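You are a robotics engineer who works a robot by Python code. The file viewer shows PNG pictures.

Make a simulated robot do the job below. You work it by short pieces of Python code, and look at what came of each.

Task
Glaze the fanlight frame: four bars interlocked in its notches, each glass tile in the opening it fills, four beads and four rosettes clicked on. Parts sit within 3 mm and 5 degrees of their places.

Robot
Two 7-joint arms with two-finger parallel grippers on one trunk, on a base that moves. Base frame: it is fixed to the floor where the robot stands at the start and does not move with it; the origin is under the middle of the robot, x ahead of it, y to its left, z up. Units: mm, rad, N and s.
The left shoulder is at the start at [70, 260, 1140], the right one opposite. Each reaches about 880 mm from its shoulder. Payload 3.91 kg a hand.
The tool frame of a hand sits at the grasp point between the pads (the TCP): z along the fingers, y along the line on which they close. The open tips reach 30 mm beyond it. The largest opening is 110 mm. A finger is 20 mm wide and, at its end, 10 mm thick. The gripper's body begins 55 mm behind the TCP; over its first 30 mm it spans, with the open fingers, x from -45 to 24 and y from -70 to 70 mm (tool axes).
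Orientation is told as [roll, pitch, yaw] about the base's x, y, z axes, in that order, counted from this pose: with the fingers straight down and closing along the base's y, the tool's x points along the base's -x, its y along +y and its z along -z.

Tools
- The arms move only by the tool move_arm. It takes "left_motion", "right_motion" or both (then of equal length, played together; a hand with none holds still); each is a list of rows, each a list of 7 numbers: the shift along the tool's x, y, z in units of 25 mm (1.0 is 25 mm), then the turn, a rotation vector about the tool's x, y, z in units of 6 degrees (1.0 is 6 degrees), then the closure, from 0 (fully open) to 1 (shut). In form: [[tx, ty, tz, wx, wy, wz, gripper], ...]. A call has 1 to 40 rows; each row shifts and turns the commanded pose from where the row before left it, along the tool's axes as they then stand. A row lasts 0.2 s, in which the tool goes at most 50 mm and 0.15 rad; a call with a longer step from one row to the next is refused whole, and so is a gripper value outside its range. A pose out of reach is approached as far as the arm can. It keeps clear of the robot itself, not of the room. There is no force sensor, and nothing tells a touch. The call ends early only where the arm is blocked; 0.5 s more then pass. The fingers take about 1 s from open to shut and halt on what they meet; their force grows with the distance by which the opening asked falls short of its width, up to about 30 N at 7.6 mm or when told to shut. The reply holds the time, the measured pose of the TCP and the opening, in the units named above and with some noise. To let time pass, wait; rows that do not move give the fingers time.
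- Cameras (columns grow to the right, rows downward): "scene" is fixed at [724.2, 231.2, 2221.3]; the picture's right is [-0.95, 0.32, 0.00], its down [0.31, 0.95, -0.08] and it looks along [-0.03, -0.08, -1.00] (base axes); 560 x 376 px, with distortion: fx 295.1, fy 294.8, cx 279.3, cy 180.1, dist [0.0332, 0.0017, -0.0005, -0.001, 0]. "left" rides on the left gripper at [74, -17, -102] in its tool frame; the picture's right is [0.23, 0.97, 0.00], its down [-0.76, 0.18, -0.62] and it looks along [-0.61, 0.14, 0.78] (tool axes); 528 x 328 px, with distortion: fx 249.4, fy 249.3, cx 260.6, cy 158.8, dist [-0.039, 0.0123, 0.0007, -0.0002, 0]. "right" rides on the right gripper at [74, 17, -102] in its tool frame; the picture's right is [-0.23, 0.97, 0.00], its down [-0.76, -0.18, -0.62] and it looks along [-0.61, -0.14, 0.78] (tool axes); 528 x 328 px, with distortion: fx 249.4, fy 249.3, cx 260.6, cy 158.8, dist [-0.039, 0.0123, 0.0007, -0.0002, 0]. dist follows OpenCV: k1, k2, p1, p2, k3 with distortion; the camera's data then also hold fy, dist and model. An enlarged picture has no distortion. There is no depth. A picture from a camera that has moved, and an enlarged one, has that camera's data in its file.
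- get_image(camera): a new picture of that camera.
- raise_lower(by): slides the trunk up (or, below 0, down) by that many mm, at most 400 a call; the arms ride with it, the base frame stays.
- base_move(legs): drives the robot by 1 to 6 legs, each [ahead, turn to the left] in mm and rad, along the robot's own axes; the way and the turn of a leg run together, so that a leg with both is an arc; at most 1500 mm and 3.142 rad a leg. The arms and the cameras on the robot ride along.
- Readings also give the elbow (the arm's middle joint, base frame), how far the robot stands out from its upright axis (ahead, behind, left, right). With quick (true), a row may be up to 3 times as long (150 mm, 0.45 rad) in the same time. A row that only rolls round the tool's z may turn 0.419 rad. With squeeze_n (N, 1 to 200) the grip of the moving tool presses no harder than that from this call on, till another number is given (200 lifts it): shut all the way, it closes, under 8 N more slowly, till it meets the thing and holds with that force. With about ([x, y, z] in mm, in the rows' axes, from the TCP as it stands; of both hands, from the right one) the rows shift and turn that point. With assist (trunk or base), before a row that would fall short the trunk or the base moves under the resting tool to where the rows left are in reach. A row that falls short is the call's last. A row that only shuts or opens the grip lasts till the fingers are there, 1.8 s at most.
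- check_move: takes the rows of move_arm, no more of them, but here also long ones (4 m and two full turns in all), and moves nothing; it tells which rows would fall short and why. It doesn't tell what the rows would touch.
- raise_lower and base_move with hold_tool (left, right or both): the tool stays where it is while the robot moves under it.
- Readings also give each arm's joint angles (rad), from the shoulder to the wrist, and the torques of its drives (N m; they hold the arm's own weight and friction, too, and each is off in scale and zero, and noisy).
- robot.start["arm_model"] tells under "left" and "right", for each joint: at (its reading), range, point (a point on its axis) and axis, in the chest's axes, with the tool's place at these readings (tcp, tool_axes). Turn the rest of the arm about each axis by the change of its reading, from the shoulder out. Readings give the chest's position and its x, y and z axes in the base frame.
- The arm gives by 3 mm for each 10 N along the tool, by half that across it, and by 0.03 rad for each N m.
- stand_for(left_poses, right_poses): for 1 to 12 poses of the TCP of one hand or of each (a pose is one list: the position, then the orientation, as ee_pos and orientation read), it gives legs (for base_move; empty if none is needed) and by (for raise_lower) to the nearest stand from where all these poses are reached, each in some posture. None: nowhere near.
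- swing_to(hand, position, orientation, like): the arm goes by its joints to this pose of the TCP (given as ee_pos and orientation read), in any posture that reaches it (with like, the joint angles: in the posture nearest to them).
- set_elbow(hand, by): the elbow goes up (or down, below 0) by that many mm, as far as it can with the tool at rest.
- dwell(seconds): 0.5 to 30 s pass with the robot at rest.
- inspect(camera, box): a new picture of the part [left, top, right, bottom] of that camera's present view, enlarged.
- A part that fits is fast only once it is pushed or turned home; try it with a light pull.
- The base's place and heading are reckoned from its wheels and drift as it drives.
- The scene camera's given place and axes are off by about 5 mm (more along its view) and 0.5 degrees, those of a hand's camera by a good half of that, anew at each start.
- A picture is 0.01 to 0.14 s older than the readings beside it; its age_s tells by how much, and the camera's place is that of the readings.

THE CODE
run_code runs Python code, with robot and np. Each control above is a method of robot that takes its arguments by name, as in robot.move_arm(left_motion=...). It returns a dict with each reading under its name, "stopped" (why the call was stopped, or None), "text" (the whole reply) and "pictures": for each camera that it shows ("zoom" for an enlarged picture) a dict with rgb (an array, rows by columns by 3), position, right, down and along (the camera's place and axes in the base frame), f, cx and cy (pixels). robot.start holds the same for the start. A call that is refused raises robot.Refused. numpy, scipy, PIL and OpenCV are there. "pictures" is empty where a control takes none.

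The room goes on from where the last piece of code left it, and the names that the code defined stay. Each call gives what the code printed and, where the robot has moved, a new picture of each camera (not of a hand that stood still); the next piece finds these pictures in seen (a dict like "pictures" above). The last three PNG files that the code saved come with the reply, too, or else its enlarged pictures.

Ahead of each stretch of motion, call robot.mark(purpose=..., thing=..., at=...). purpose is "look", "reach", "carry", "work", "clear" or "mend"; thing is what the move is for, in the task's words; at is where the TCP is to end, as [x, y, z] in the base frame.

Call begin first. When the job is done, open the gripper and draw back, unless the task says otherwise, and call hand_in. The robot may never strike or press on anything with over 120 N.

Request:
begin()

```text
The code runs in /workdir/runs/start0.
time: 0.0
left_ee_pos: [449.0, 445.7, 1020.6]
left_orientation: [0.001, -0.001, 0.0]
left_width: 110.1
left_joint angles: [-0.543, 2.299, 0.473, 1.951, -1.141, 0.483, 2.426]
left_joint torques: [13.91, 10.12, 4.72, -3.27, -0.06, 0.16, -0.09]
left_elbow: [227.2, 532.8, 1350.6]
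right_ee_pos: [456.9, 4.2, 1013.4]
right_orientation: [0.0, 0.0, 0.001]
right_width: 110.2
right_joint angles: [2.03, 0.007, -1.71, 1.717, -1.367, 0.435, -2.99]
right_joint torques: [20.42, 3.03, 7.01, -1.97, 0.05, -0.02, -0.21]
right_elbow: [412.6, -232.6, 1305.5]
trunk travel left (down, up): [-650.0, 290.0]
robot x, y, heading: [-2.1, 5.2, -0.004]
stands out: [504.0, 284.0, 618.0, 323.0]
chest position: [0.3, 0.6, 1140.9]
chest axes: [[1.0, 0.0, -0.0002], [0.0, 1.0, -0.0002], [0.0002, 0.0002, 1.0]]
at 0 s; pictures: scene, right, left
```

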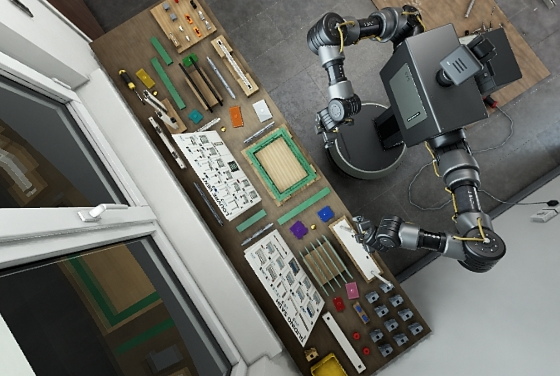

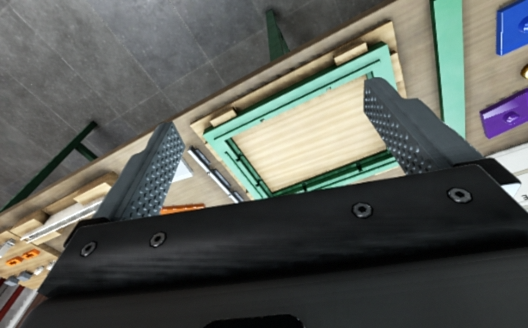

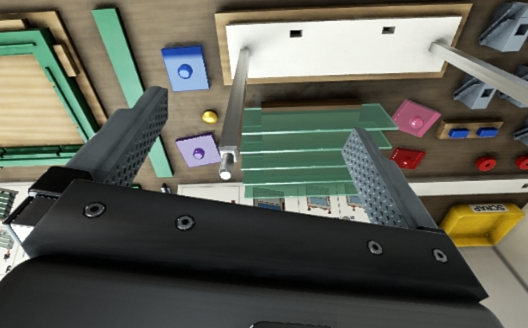

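```python
import os
from PIL import Image
print(robot.start.keys())
print(robot.start['arm_model'])
for k,v in robot.start['pictures'].items():
    print(k,{a:b for a,b in v.items() if a!='rgb'})
r=robot.inspect(camera='scene',box=[230,110,330,215])
print(r['text']); print({a:b for a,b in r['pictures']['zoom'].items() if a!='rgb'}, r['pictures']['zoom']['rgb'].shape)
r=robot.inspect(camera='scene',box=[165,120,270,230])
r=robot.inspect(camera='scene',box=[235,225,335,355])
```

```text
dict_keys(['stopped', 'text', 'time', 'left_ee_pos', 'left_orientation', 'left_width', 'left_joint angles', 'left_joint torques', 'left_elbow', 'right_ee_pos', 'right_orientation', 'right_width', 'right_joint angles', 'right_joint torques', 'right_elbow', 'trunk travel left (down, up)', 'robot x, y, heading', 'stands out', 'chest position', 'chest axes', 'pictures', 'arm_model'])
{'left': {'at': [-0.54297, 2.2979, 0.47229, 1.95128, -1.14145, 0.48415, 2.42548], 'range': [[-1.15192, 2.96706], [-0.40143, 2.56563], [-2.56563, 2.56563], [0.03491, 2.51327], [-1.46608, 1.46608], [-2.00713, 2.00713], [-3.00197, 3.00197]], 'point': [[69.8, 187.6, 0.1], [69.8, 259.9, 0.1], [108.8, 344.7, 64.8], [228.8, 533.2, 210.3], [422.0, 421.7, 139.3], [449.3, 445.4, 70.6], [449.3, 445.4, 15.6]], 'axis': [[0.0, -1.0, -0.0002], [0.8563, 0.0001, -0.5166], [-0.3433, -0.747, -0.5693], [0.0458, 0.5921, -0.8046], [-0.6672, -0.5813, -0.4657], [-0.6569, 0.754, 0.0], [-0.0003, -0.0002, 1.0]], 'slides': [False, False, False, False, False, False, False], 'tcp': [449.3, 445.5, -119.4], 'tool_axes': [[-1.0, -0.0006, -0.0003], [-0.0006, 1.0, 0.0002], [0.0003, 0.0002, -1.0]]}, 'right': {'at': [2.02947, 0.00733, -1.71007, 1.71688, -1.36607, 0.43371, -2.99045], 'range': [[-1.15192, 2.96706], [-0.40143, 2.56563], [-2.56563, 2.56563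], [0.03491, 2.51327], [-1.46608, 1.46608], [-2.00713, 2.00713], [-3.00197, 3.00197]], 'point': [[69.8, -188.0, 0.0], [69.8, -260.4, 0.0], [171.6, -261.2, 50.3], [411.2, -232.5, 163.9], [424.3, -0.6, 134.2], [456.5, 4.3, 63.8], [456.6, 4.3, 8.8]], 'axis': [[0.0, -1.0, -0.0002], [0.4429, 0.0002, -0.8966], [0.8966, -0.0074, 0.4429], [-0.4377, 0.1386, 0.8884], [0.8969, 0.1368, 0.4205], [-0.1509, 0.9886, 0.0002], [0.0002, 0.0003, -1.0]], 'slides': [False, False, False, False, False, False, False], 'tcp': [456.6, 4.4, -126.2], 'tool_axes': [[-1.0, -0.0002, -0.0002], [-0.0002, 1.0, 0.0003], [0.0002, 0.0003, -1.0]]}}
scene {'position': array([ 724.2,  231.2, 2221.3]), 'right': array([-0.9489,  0.3154,  0.    ]), 'down': array([ 0.3143,  0.9456, -0.0842]), 'along': array([-0.0266, -0.0799, -0.9964]), 'f': 295.1, 'cx': 279.3, 'cy': 180.1, 'fy': 294.8, 'dist': array([ 0.0332,  0.0017, -0.0005, -0.001 ,  0.    ]), 'model': 'radial', 'age_s': 0.072}
right {'position': array([ 383.6,   22.2, 1115.5]), 'right': array([ 2.266e-01,  9.740e-01, -9.000e-04]), 'down': array([ 0.7622, -0.1767,  0.6227]), 'along': array([ 0.6064, -0.1417, -0.7825]), 'f': 249.4, 'cx': 260.6, 'cy': 158.8, 'fy': 249.3, 'dist': array([-0.039 ,  0.0123,  0.0007, -0.0002,  0.    ]), 'model': 'radial', 'age_s': 0.03}
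left {'position': array([ 375.4,  429.5, 1121.7]), 'right': array([-0.2274,  0.9738,  0.    ]), 'down': array([0.7622, 0.178 , 0.6224]), 'along': array([ 0.6061,  0.1415, -0.7827]), 'f': 249.4, 'cx': 260.6, 'cy': 158.8, 'fy': 249.3, 'dist': array([-0.039 ,  0.0123,  0.0007, -0.0002,  0.    ]), 'model': 'radial', 'age_s': 0.049}
3.58 times; it has an f, cx and cy of its own
{'position': array([ 724.2,  231.2, 2221.3]), 'right': array([-0.9489,  0.3154,  0.    ]), 'down': array([ 0.3143,  0.9456, -0.0842]), 'along': array([-0.0266, -0.0799, -0.9964]), 'f': 1055.8, 'cx': 277.4, 'cy': 250.5, 'age_s': 0.072} (375, 560, 3)
at 0 s; pictures: 002_zoom.png, 003_zoom.png, 004_zoom.png
```

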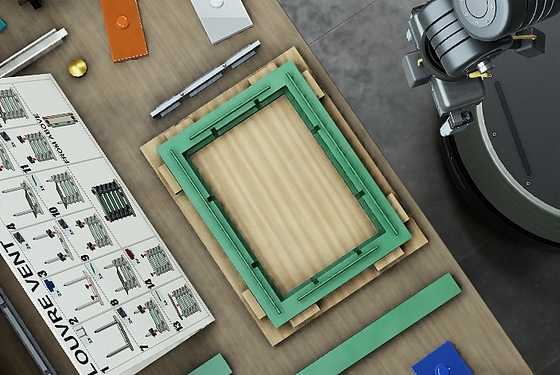

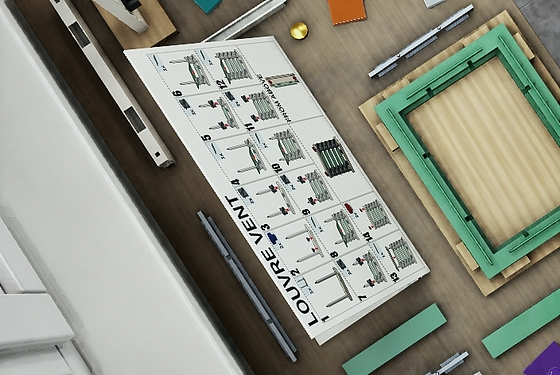

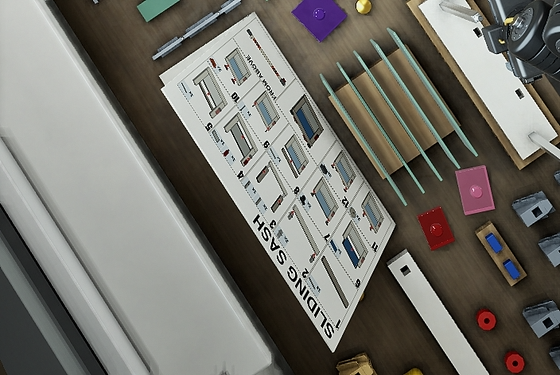

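```python
import cv2
def zoom(cam,box):
    return robot.inspect(camera=cam,box=box)['pictures']['zoom']
def proj(p,P):
    P=np.asarray(P,float); d=P-p['position']
    x=d@p['right']; y=d@p['down']; z=d@p['along']
    x=x/z;y=y/z
    if 'dist' in p and p['dist'] is not None:
        k1,k2,p1,p2,k3=p['dist']; r2=x*x+y*y
        rad=1+k1*r2+k2*r2*r2+k3*r2**3
        x,y=x*rad+2*p1*x*y+p2*(r2+2*x*x), y*rad+p1*(r2+2*y*y)+2*p2*x*y
    return np.stack([p['f']*x+p['cx'],p.get('fy',p['f'])*y+p['cy']],-1)
def ray(p,u,v):
    K=np.array([[p['f'],0,p['cx']],[0,p.get('fy',p['f']),p['cy']],[0,0,1]])
    if 'dist' in p and p['dist'] is not None:
        x,y=cv2.undistortPoints(np.array([[[u,v]]],float),K,np.array(p['dist'])).ravel()
    else: x,y=(u-p['cx'])/p['f'],(v-p['cy'])/p['f']
    d=p['right']*x+p['down']*y+p['along']
    return p['position'],d/np.linalg.norm(d)
def onz(p,u,v,z):
    o,d=ray(p,u,v); return o+d*(z-o[2])/d[2]
def tri(obs):
    A=np.zeros((3,3));b=np.zeros(3)
    rs=[ray(*o) for o in obs]
    for o,d in rs:
        M=np.eye(3)-np.outer(d,d);A+=M;b+=M@o
    X=np.linalg.solve(A,b)
    return X,[np.linalg.norm(np.cross(X-o,d)) for o,d in rs]
S0=robot.start['pictures']
zs=[]
for box in ([140,0,260,80],[110,55,230,135],[190,60,290,150]):
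    z=zoom('scene',box); zs.append(z); print(z['f'],z['cx'],z['cy'])
```

```text
1394.2 649.5 841.4
1389.4 788.3 585.0
1237.6 444.0 501.2
at 0 s; pictures: 005_zoom.png, 006_zoom.png, 007_zoom.png
```

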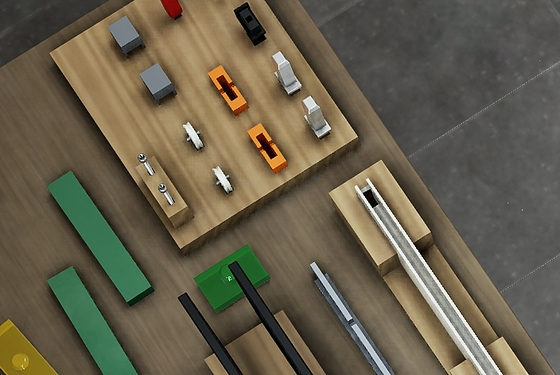

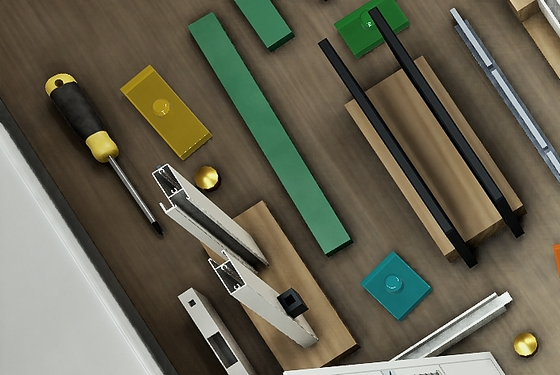

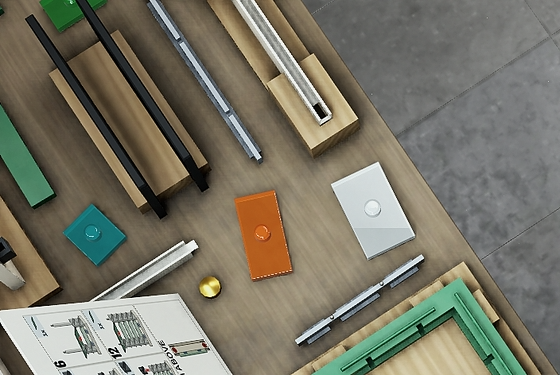

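```python
for box in ([235,180,345,254],[280,230,400,310],[290,290,420,376]):
    z=zoom('scene',box); zs.append(z); print(z['f'],z['cx'],z['cy'])
```

```text
1498.5 225.6 0.3
1384.5 -3.6 -232.4
1285.4 -46.7 -470.9
at 0 s; pictures: 008_zoom.png, 009_zoom.png, 010_zoom.png
```

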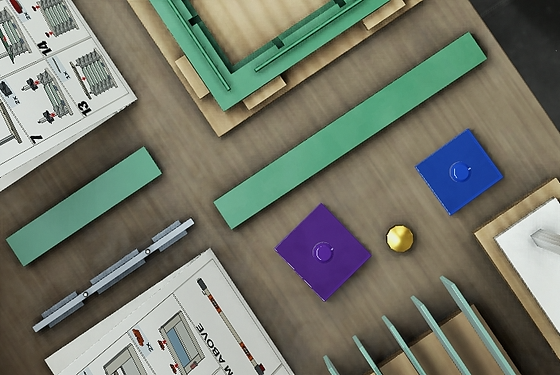

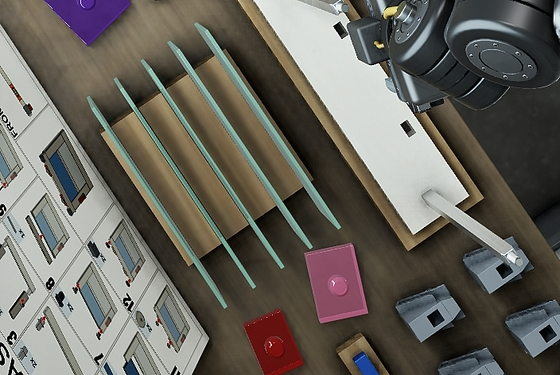

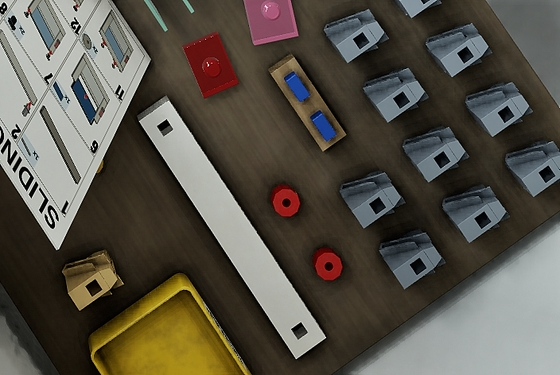

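```python
for cam,box in (('right',[190,30,410,210]),('left',[0,0,260,200]),('right',[0,120,260,300])):
    z=zoom(cam,box); zs.append(z); print(z['f'],z['cx'],z['cy'])
```

```text
446.0 191.3 235.6
396.7 450.8 261.2
441.6 501.8 71.1
at 0 s; pictures: 011_zoom.png, 012_zoom.png, 013_zoom.png
```

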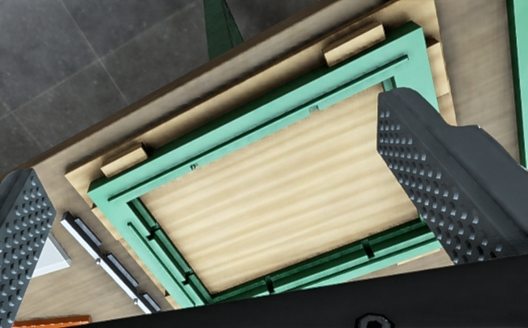

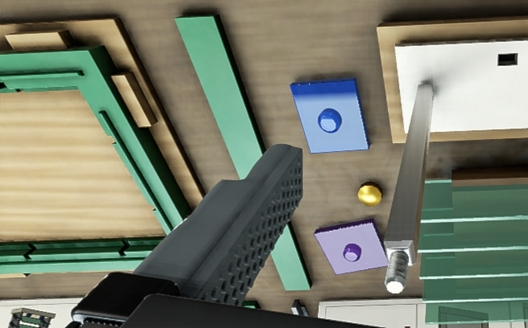

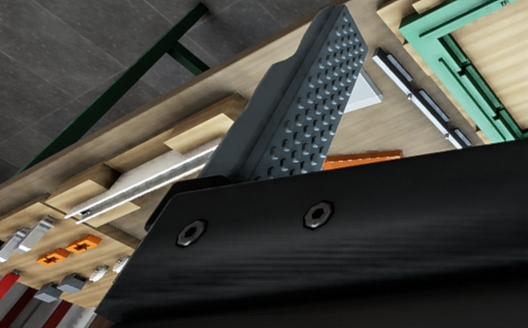

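```python
z8=zs[3];z12=zs[7];z11=zs[6]
for a,b in (((400,238),(369,194)),((460,172),(329,121)),((323,252),(351,252)),((469,32),(176,17)),((487,56),(215,14)),((469,128),(290,84)),((504,178),(356,79))):
    print(tri([(z8,*a),(z12,*b)]))
```

```text
(array([597.28779443, 389.4731924 , 744.31635979]), [np.float64(2.1323710858742393), np.float64(2.13237108587416)])
(array([522.80809057, 346.74615941, 755.18870198]), [np.float64(2.4975513546052084), np.float64(2.497551354605014)])
(array([673.2050011 , 377.7222536 , 753.13355846]), [np.float64(2.130520744864204), np.float64(2.130520744864322)])
(array([468.72400594, 219.93819628, 744.70452297]), [np.float64(2.5396206362505622), np.float64(2.5396206362504135)])
(array([459.58598928, 248.62003537, 740.68866957]), [np.float64(3.444571530970217), np.float64(3.4445715309701765)])
(array([499.90369806, 309.76321629, 747.59680145]), [np.float64(2.920257468019882), np.float64(2.9202574680200373)])
(array([482.89231173, 366.56261042, 747.20073018]), [np.float64(2.6503699303983974), np.float64(2.6503699303983876)])
at 0 s; pictures: none, as the robot has not moved
```

```python
def grab_tiles():
    T=[]
    for y0 in range(0,376-40,50):
        for x0 in range(90,440,75):
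            y=min(y0,376-62)
            b=[x0,y,x0+93,y+62]
            T.append(zoom('scene',b))
    return T
T0=grab_tiles()
print(len(T0),T0[0]['f'],T0[0]['rgb'].shape)
a=onz(zs[0],490,200,738); 
sc=S0['scene']
p1=onz(sc,203,0,738);p2=onz(sc,431,326,738);print(p1,p2,np.degrees(np.arctan2(*(p2-p1)[[1,0]])))
def rect(pics,org,ang,w,h,z,s):
    # image: columns along u axis (ang), rows downward along -v ; org = centre
    u=np.array([np.cos(ang),np.sin(ang),0]);v=np.array([-np.sin(ang),np.cos(ang),0])
    W,H=int(w*s),int(h*s)
    X,Y=np.meshgrid((np.arange(W)-W/2)/s,-(np.arange(H)-H/2)/s)
    P=np.array([org[0],org[1],z])+X[...,None]*u+Y[...,None]*v
    out=np.zeros((H,W,3));ws=np.zeros((H,W))
    for p in pics:
        q=proj(p,P).astype(np.float32); hh,ww=p['rgb'].shape[:2]
        wt=np.clip(np.minimum(np.minimum(q[...,0]-2,ww-3-q[...,0]),np.minimum(q[...,1]-2,hh-3-q[...,1])),0,None)**2
        wt=wt*(((P-p['position'])@p['along'])>0)
        if wt.max()==0: continue
        im=cv2.remap(np.asarray(p['rgb']),q[...,0],q[...,1],cv2.INTER_CUBIC)
        out+=im*wt[...,None];ws+=wt
    return (out/np.maximum(ws,1e-9)[...,None]).clip(0,255).astype(np.uint8)
```

```text
35 1803.9 (375, 560, 3)
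[ 764.32065046 -911.6620031   738.        ] [ 217.7716179  1004.81643645  738.        ] 105.91730315224201
at 0 s; pictures: 046_zoom.png, 047_zoom.png, 048_zoom.png
```

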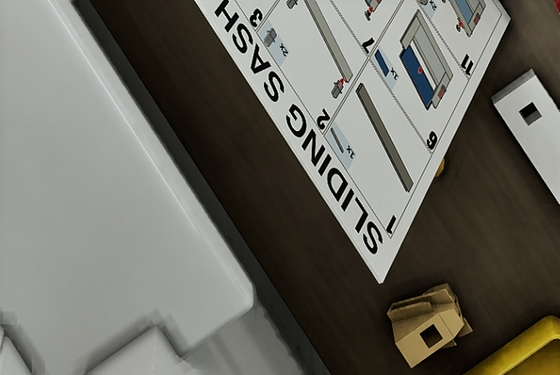

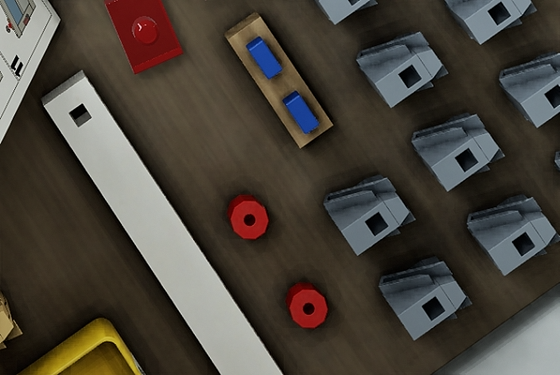

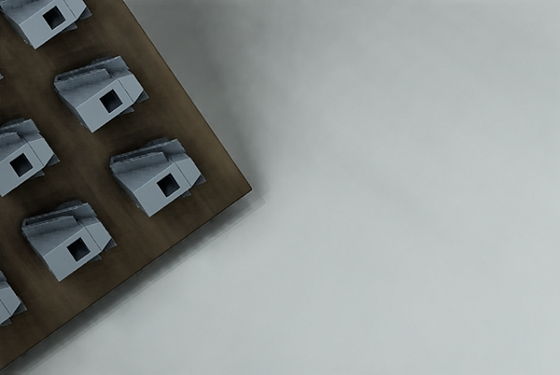

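```python
TH=np.radians(15.92)
EA=np.array([np.cos(TH),np.sin(TH),0]); EL=np.array([-np.sin(TH),np.cos(TH),0])  # bench ahead, bench left
def B(a,l,z): return EA*a+EL*l+np.array([0,0,z])
def toB(P): P=np.asarray(P); return np.array([P@EA,P@EL,P[2]])
def view(pics,a,l,w,h,z,s,name,grid=50,gamma=1.0):
    im=rect(pics,B(a,l,z),TH-np.pi/2,w,h,z,s)
    if gamma!=1: im=(255*(im/255.)**gamma).astype(np.uint8)
    im=np.ascontiguousarray(im)
    H,W=im.shape[:2]
    if grid:
        for g in np.arange(np.ceil((l-w/2)/grid)*grid,l+w/2,grid):
            x=int(round(W/2-(g-l)*s)); cv2.line(im,(x,0),(x,8),(255,255,0),1); cv2.putText(im,'%d'%g,(x-12,20),0,0.38,(255,255,0),1)
        for g in np.arange(np.ceil((a-h/2)/grid)*grid,a+h/2,grid):
            y=int(round(H/2-(g-a)*s)); cv2.line(im,(0,y),(8,y),(255,255,0),1); cv2.putText(im,'%d'%g,(10,y+4),0,0.38,(255,255,0),1)
        for g in np.arange(np.ceil((l-w/2)/grid)*grid,l+w/2,grid):
            for g2 in np.arange(np.ceil((a-h/2)/grid)*grid,a+h/2,grid):
                cv2.circle(im,(int(round(W/2-(g-l)*s)),int(round(H/2-(g2-a)*s))),1,(255,0,255),-1)
    Image.fromarray(im).save(name); return im
print(toB(p1),toB(p2))
view(T0,830,-80,2100,800,742,0.75,'m0.png',100,0.8)
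view(T0,830,380,1100,760,742,1.4,'m1.png',50,0.75)
view(T0,830,-520,1100,760,742,1.4,'m2.png',50,0.75);
```

```text
[  484.9413568 -1086.3450396   738.       ] [485.03515983 906.54367918 738.        ]
at 0 s; pictures: m0.png, m1.png, m2.png
```

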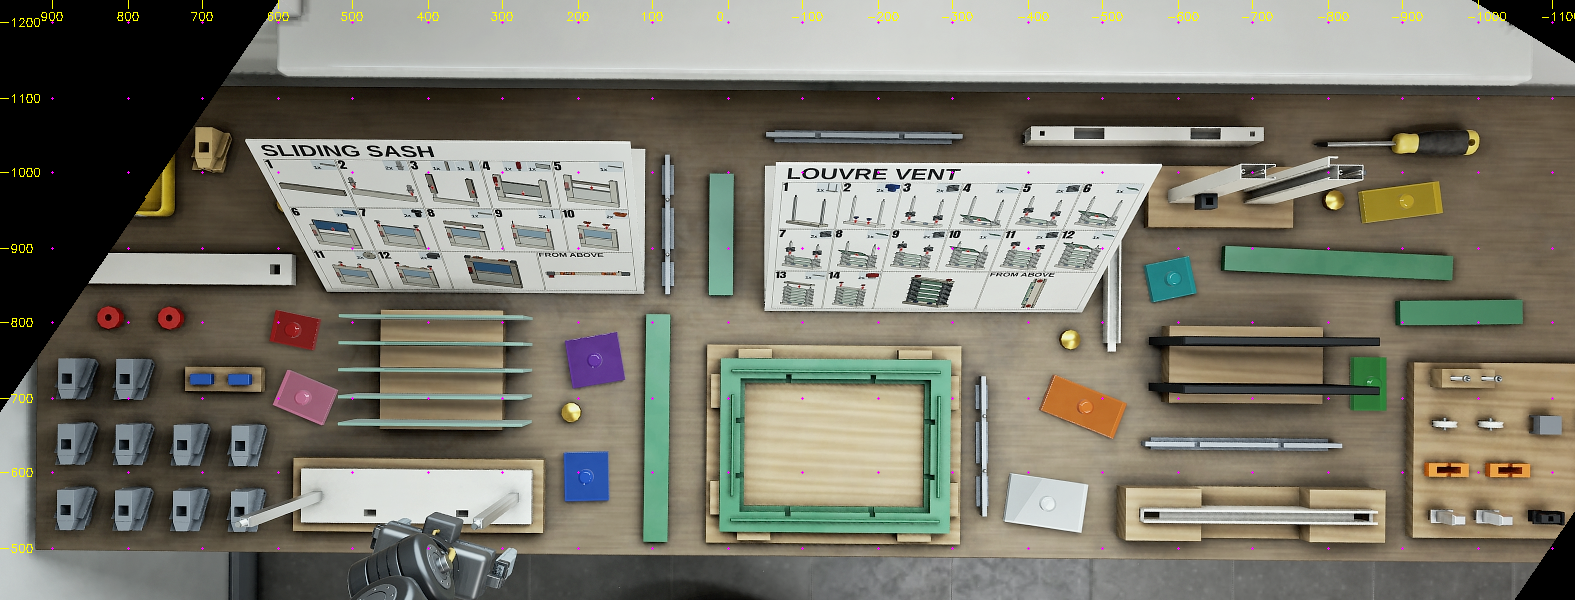

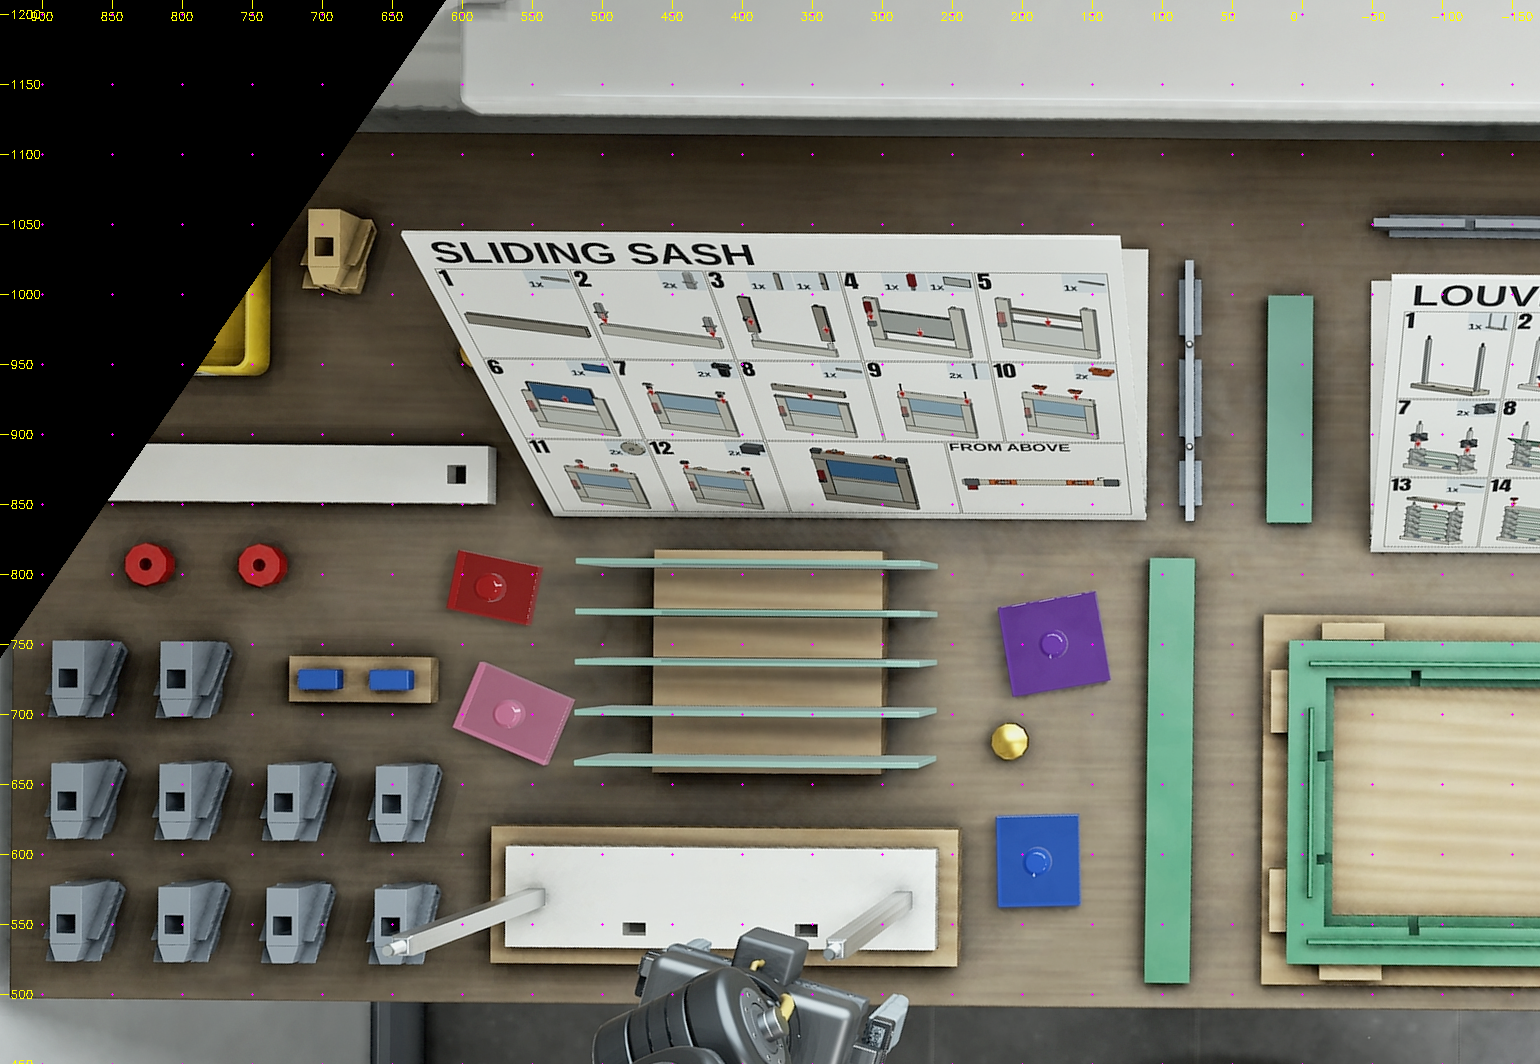

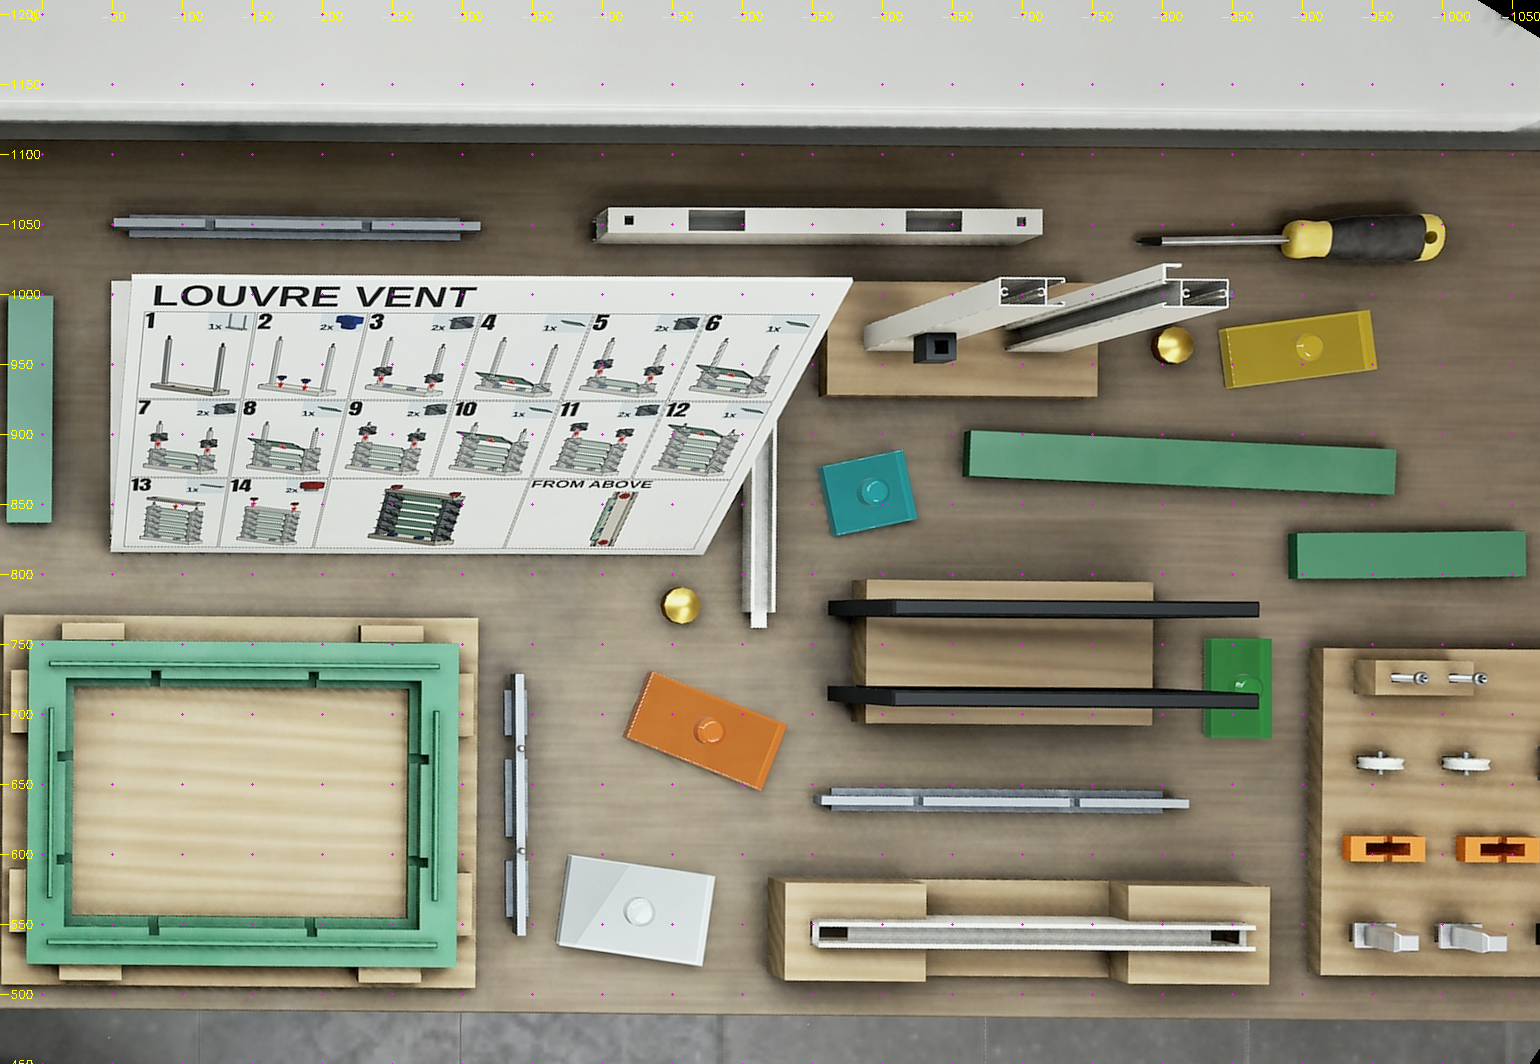

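```python
zr1=zoom('scene',[290,0,560,190]); zr2=zoom('scene',[330,130,560,300]); zr3=zoom('right',[0,0,330,205])
for z in (zr1,zr2,zr3): print(z['f'],z['cx'],z['cy'])
```

```text
589.6 -3.8 355.5
653.9 -78.8 110.9
387.0 417.7 254.8
at 0 s; pictures: 049_zoom.png, 050_zoom.png, 051_zoom.png
```

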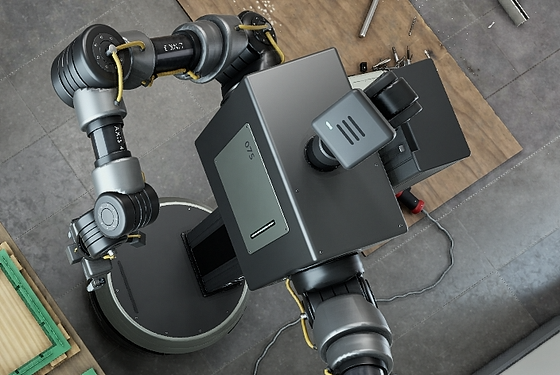

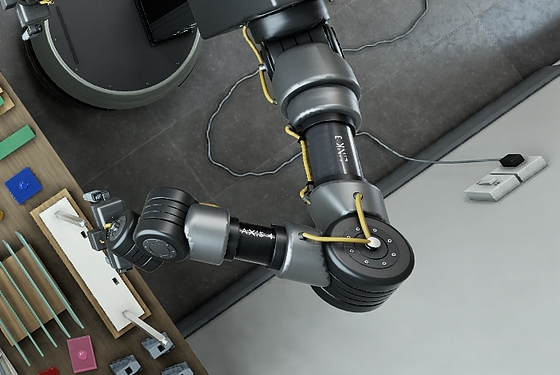

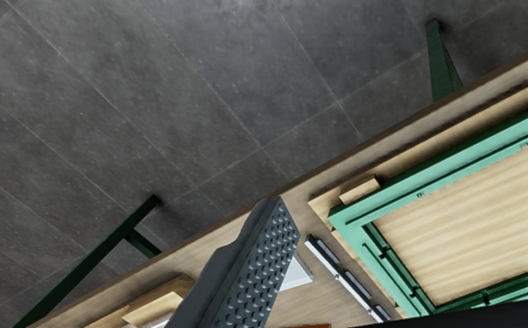

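```python
np.set_printoptions(precision=1,suppress=True,linewidth=150)
print('leg feet',toB(onz(zr3,433,22,0)),toB(onz(zr3,156,199,0)))
print('base ring')
for uv in ((88,275),(170,353),(248,290),(175,202),(110,330)):
    print([onz(zr1,*uv,z) for z in (50,200,300)])
print('trunk top')
for uv in ((242,78),(336,48),(408,232),(305,260),(246,289),(195,143)):
    print([onz(zr1,*uv,z) for z in (1000,1100,1300,1400)])
print('wall', toB(onz(zr2,190,338,0)),toB(onz(zr2,555,68,0)))
view(T0+[zr1,zr2,sc],300,-100,2600,2000,0,0.5,'floor.png',100,0.6);
view([S0['right']],600,-500,2000,1200,0,0.6,'floorR.png',100,0.6);
```

```text
leg feet [ 521.2 -122.5    0. ] [  525.4 -1157.9     0. ]
base ring
[array([ 245.2, -121.3,   50. ]), array([278.3, -97. , 200. ]), array([300.4, -80.7, 300. ])]
[array([ 53.6, 251. ,  50. ]), array([ 99.9, 249.6, 200. ]), array([130.8, 248.7, 300. ])]
[array([-302.6,  120.7,   50. ]), array([-231.6,  128.3,  200. ]), array([-184.4,  133.4,  300. ])]
[array([-158.6, -282.2,   50. ]), array([ -97.6, -246.8,  200. ]), array([ -56.9, -223.1,  300. ])]
[array([235.7, 100.1,  50. ]), array([269.5, 109.2, 200. ]), array([292. , 115.2, 300. ])]
trunk top
[array([  -3.5, -271.1, 1000. ]), array([  56. , -229.9, 1100. ]), array([ 175.2, -147.7, 1300. ]), array([ 234.8, -106.6, 1400. ])]
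[array([-221.3, -270.5, 1000. ]), array([-143.9, -229.4, 1100. ]), array([  11. , -147.3, 1300. ]), array([  88.4, -106.2, 1400. ])]
[array([-218.1,  159.2, 1000. ]), array([-141. ,  165.1, 1100. ]), array([  13.4,  176.9, 1300. ]), array([  90.5,  182.8, 1400. ])]
[array([  10.3,  146.9, 1000. ]), array([  68.7,  153.8, 1100. ]), array([ 185.6,  167.6, 1300. ]), array([ 244.1,  174.5, 1400. ])]
[array([ 149.9,  165.7, 1000. ]), array([ 196.9,  171.1, 1100. ]), array([ 291. ,  181.8, 1300. ]), array([ 338. ,  187.2, 1400. ])]
[array([ 142.9, -166.2, 1000. ]), array([ 190.5, -133.7, 1100. ]), array([ 285.7,  -68.6, 1300. ]), array([ 333.3,  -36.1, 1400. ])]
wall [344. 994.   0.] [-1224.    971.3     0. ]
at 0 s; pictures: floor.png, floorR.png
```

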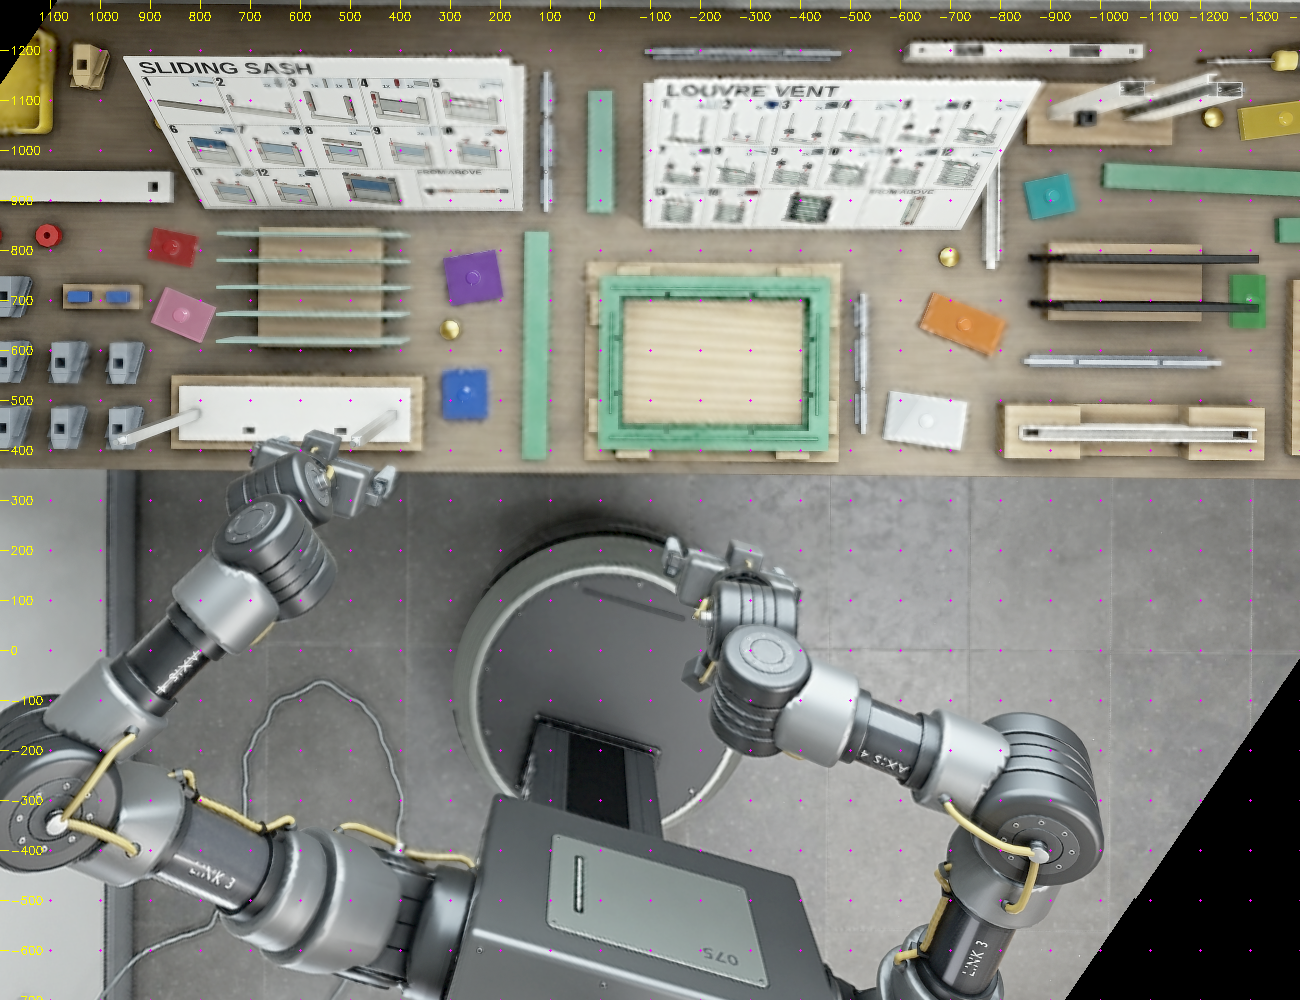

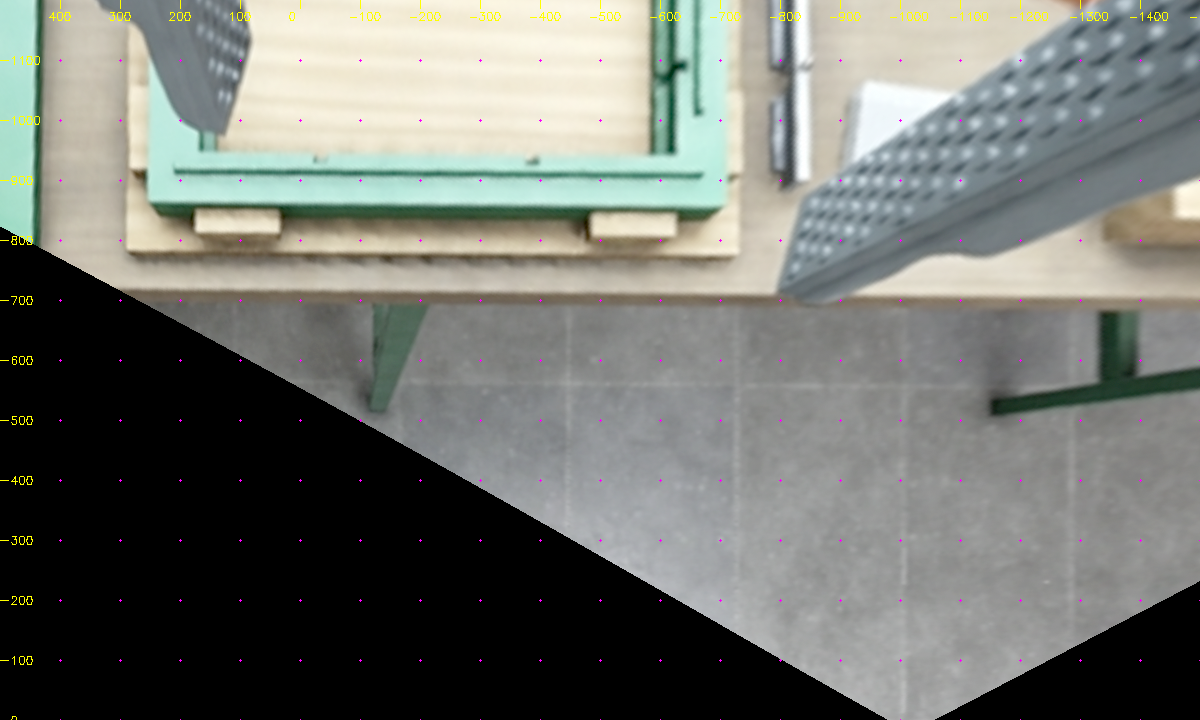

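```python
import time; print(os.cpu_count())
view(T0,636,-170,420,290,770,3.6,'f0.png',20,0.9)
view(T0,930,40,200,260,750,4,'f1.png',20,0.8)
a=view(T0,1048,-182,330,70,750,4.4,'t.png',20,0.7); b=view(T0,637,-685,330,70,750,4.4,'t.png',20,0.7)
Image.fromarray(np.vstack([a,b])).save('f2.png'); os.remove('t.png')
```

```text
2
at 0 s; pictures: f0.png, f1.png, f2.png
```

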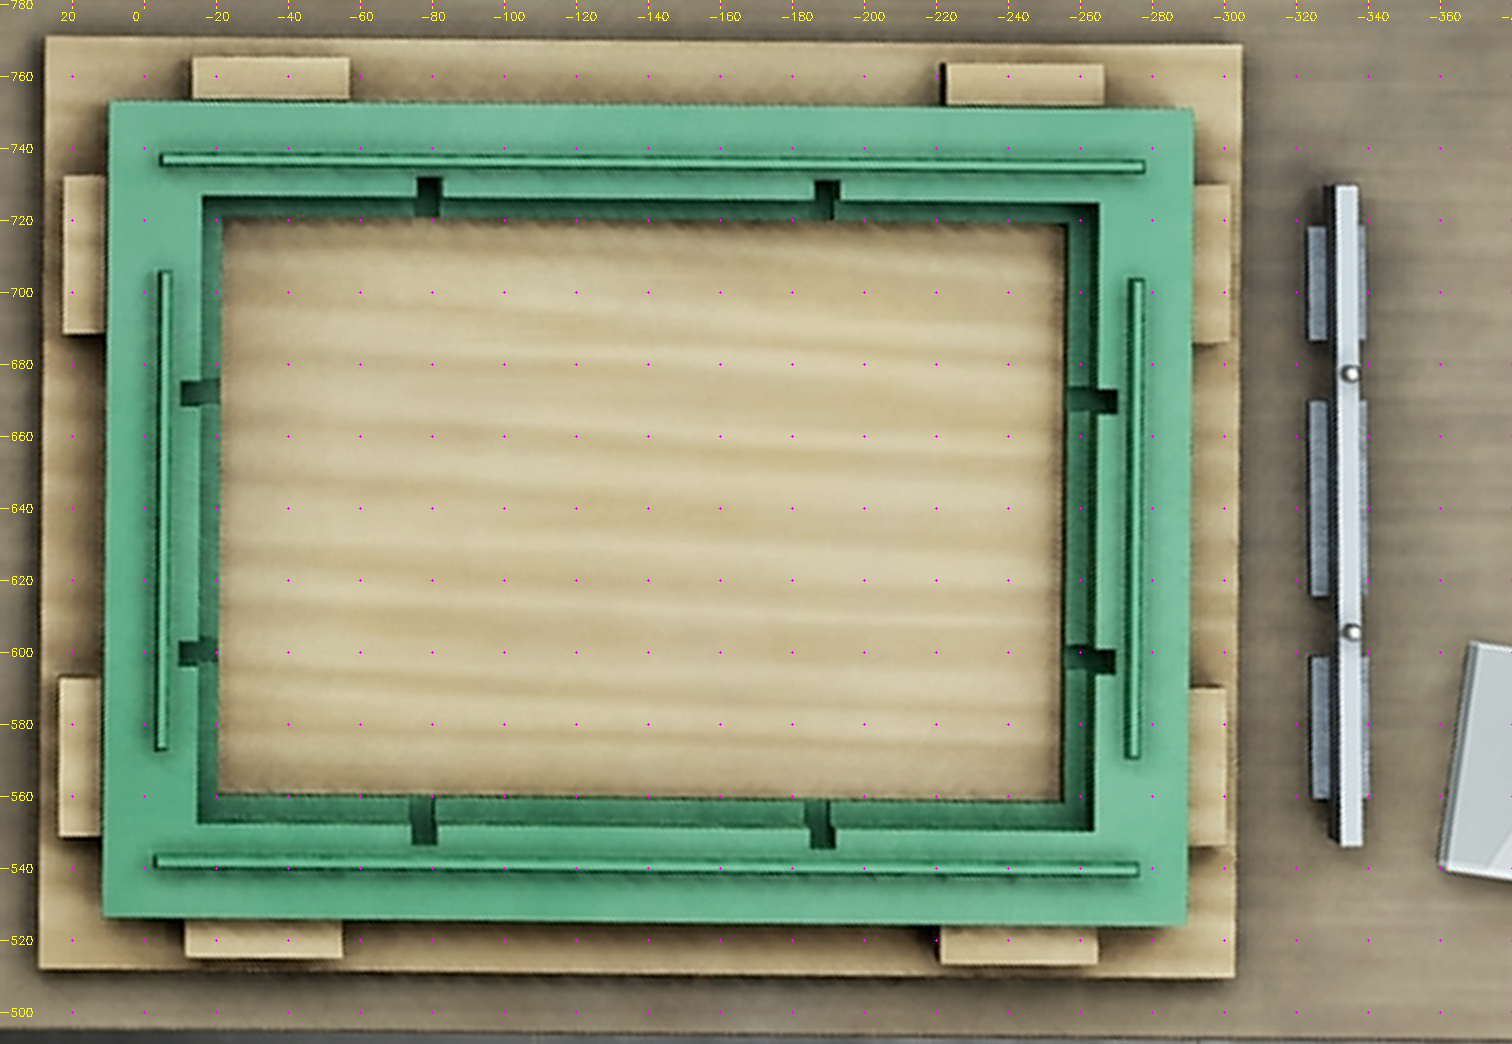

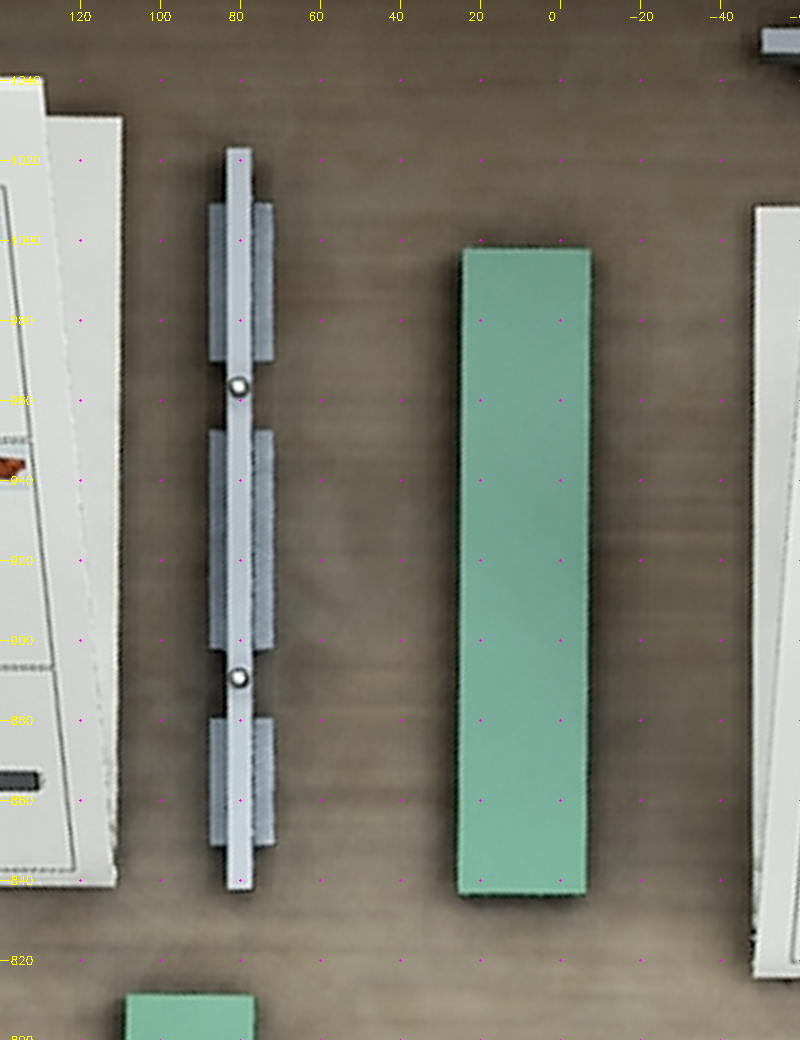

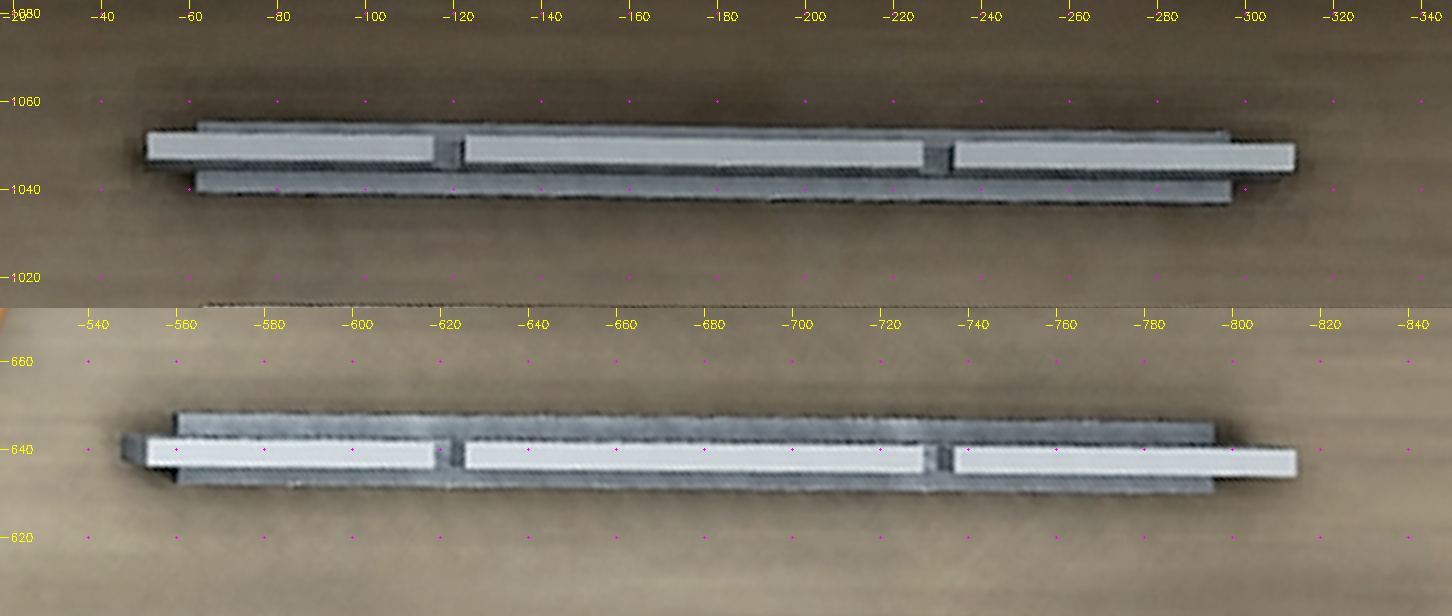

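```python
lib=r'''
import numpy as np
from scipy.spatial.transform import Rotation as Rot
from scipy.optimize import least_squares
def rodr(ax,t):
    x,y,z=ax;c=np.cos(t);s=np.sin(t);C=1-c
    return np.array([[c+x*x*C,x*y*C-z*s,x*z*C+y*s],[y*x*C+z*s,c+y*y*C,y*z*C-x*s],[z*x*C-y*s,z*y*C+x*s,c+z*z*C]])
def Rz(t): return rodr((0,0,1),t)
R0=np.diag([-1.,1,-1])
def Rof(o): return Rot.from_euler('xyz',o).as_matrix()@R0
def ori(R): return Rot.from_matrix(R@R0.T).as_euler('xyz')
class Arm:
    def __init__(s,m):
        s.q0=np.array(m['at']);s.rng=np.array(m['range']);s.P=np.array(m['point']);s.A=np.array(m['axis']);s.A/=np.linalg.norm(s.A,axis=1)[:,None]
        s.tcp=np.array(m['tcp']);s.R=Rot.from_matrix(np.array(m['tool_axes']).T).as_matrix()
    def fk(s,q):
        R=np.eye(3);t=np.zeros(3);P=np.zeros((7,3));A=np.zeros((7,3))
        for i in range(7):
            P[i]=R@s.P[i]+t;A[i]=R@s.A[i]
            Q=rodr(s.A[i],q[i]-s.q0[i]); t=t+R@(s.P[i]-Q@s.P[i]); R=R@Q
        return R@s.tcp+t,R@s.R,P,A
    def jac(s,q):
        p,R,P,A=s.fk(q)
        return p,R,P,np.vstack([np.cross(A,p-P).T/300.,A.T])
    def ik(s,p,R,q,it=40,null=None,lim=0.0):
        q=np.array(q,float)
        for k in range(it):
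            pp,RR,P,J=s.jac(q)
            e=np.r_[(p-pp)/300.,Rot.from_matrix(R@RR.T).as_rotvec()]
            n=np.linalg.norm(e)
            if n<2e-4 and null is None: break
            if n>0.4: e*=0.4/n
            free=np.ones(7,bool)
            for _ in range(3):
                Jf=J*free
                Ji=Jf.T@np.linalg.inv(Jf@Jf.T+1e-4*np.eye(6)+0.02*n*n*np.eye(6))
                dq=Ji@e
                if null is not None and k<it-8: dq+=((np.eye(7)-Ji@Jf)@(null(q)*free))
                bad=((q+dq<s.rng[:,0]+lim)&(dq<0))|((q+dq>s.rng[:,1]-lim)&(dq>0))
                if not (bad&free).any(): break
                free&=~bad
            q=np.clip(q+dq,s.rng[:,0]+lim,s.rng[:,1]-lim)
        pp,RR,P,A=s.fk(q)
        return q,np.linalg.norm(p-pp)+300*np.linalg.norm(Rot.from_matrix(R@RR.T).as_rotvec())
'''
open('lib.py','w').write(lib); exec(lib)
ARM={h:Arm(robot.start['arm_model'][h]) for h in ('left','right')}
np.set_printoptions(precision=2,suppress=True,linewidth=160)
for h in ARM:
    p,R,P,A=ARM[h].fk(np.zeros(7)); print(h,p);print(R);print(np.c_[P,A])
print(robot.check_move(left_motion=[[-8,0,0,0,0,0,0]])['text'])
print(robot.check_move(right_motion=[[-8,0,9,0,0,0,0]])['text'])
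print(robot.stand_for(left_poses=[[*B(1047,-182,775),0,0,TH+np.pi/2]]))
```

```text
left [  69.85  260.24 -877.97]
[[-1. -0.  0.]
 [-0.  1.  0.]
 [-0.  0. -1.]]
[[  69.8   187.6     0.1     0.     -1.     -0.  ]
 [  69.81  259.9     0.1     1.     -0.      0.  ]
 [  69.8   259.98 -113.47   -0.     -0.      1.  ]
 [ 100.82  259.97 -378.31   -0.     -1.     -0.  ]
 [  69.83  260.05 -610.34    1.      0.      0.  ]
 [  69.85  260.12 -687.97   -0.     -1.     -0.  ]
 [  69.88  260.14 -742.97   -0.     -0.      1.  ]]
right [  69.86 -260.09 -878.16]
[[-1.  0.  0.]
 [ 0.  1.  0.]
 [-0.  0. -1.]]
[[  69.8  -188.      0.      0.     -1.     -0.  ]
 [  69.81 -260.4    -0.02   -1.      0.     -0.  ]
 [  69.84 -260.33 -113.57    0.      0.     -1.  ]
 [ 100.84 -260.3  -378.48   -0.     -1.     -0.  ]
 [  69.88 -260.27 -610.59   -1.      0.     -0.  ]
 [  69.94 -260.22 -688.16   -0.     -1.     -0.  ]
 [  69.86 -260.18 -743.16    0.      0.     -1.  ]]
left hand would fall short: row 1 (row 1: joint 2, 5 at its end (1 is at the shoulder); short by 36.0 mm and 0.0 rad; another posture of the arm reaches the last pose; with assist the robot looks for a place from which the rows are in reach)
right hand would fall short: row 1 (row 1: joint 3, 7 at its end (1 is at the shoulder); short by 108.0 mm and 0.0 rad; another posture of the arm reaches the last pose; with assist the robot looks for a place from which the rows are in reach)
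{'stopped': None, 'text': 'legs: [[0.0, -0.62], [645.2, 0.0], [0.0, 0.62]]\nby: 0.0', 'legs': [[0.0, -0.62], [645.2, 0.0], [0.0, 0.62]], 'by': 0.0, 'pictures': {}}
at 0 s; pictures: scene
```

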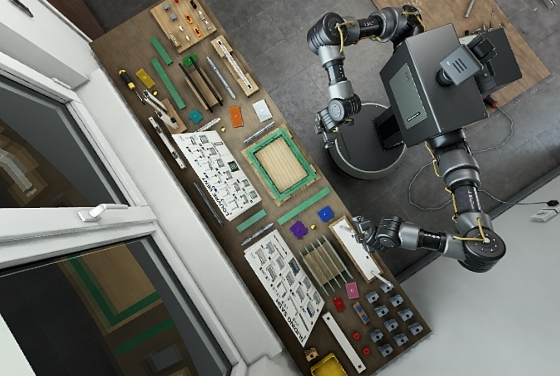

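```python
g1=zoom('scene',[300,90,393,152]); g2=zoom('scene',[330,200,423,262]); g3=zoom('scene',[40,40,280,376])
```

```text
at 0 s; pictures: 056_zoom.png, 057_zoom.png, 058_zoom.png
```

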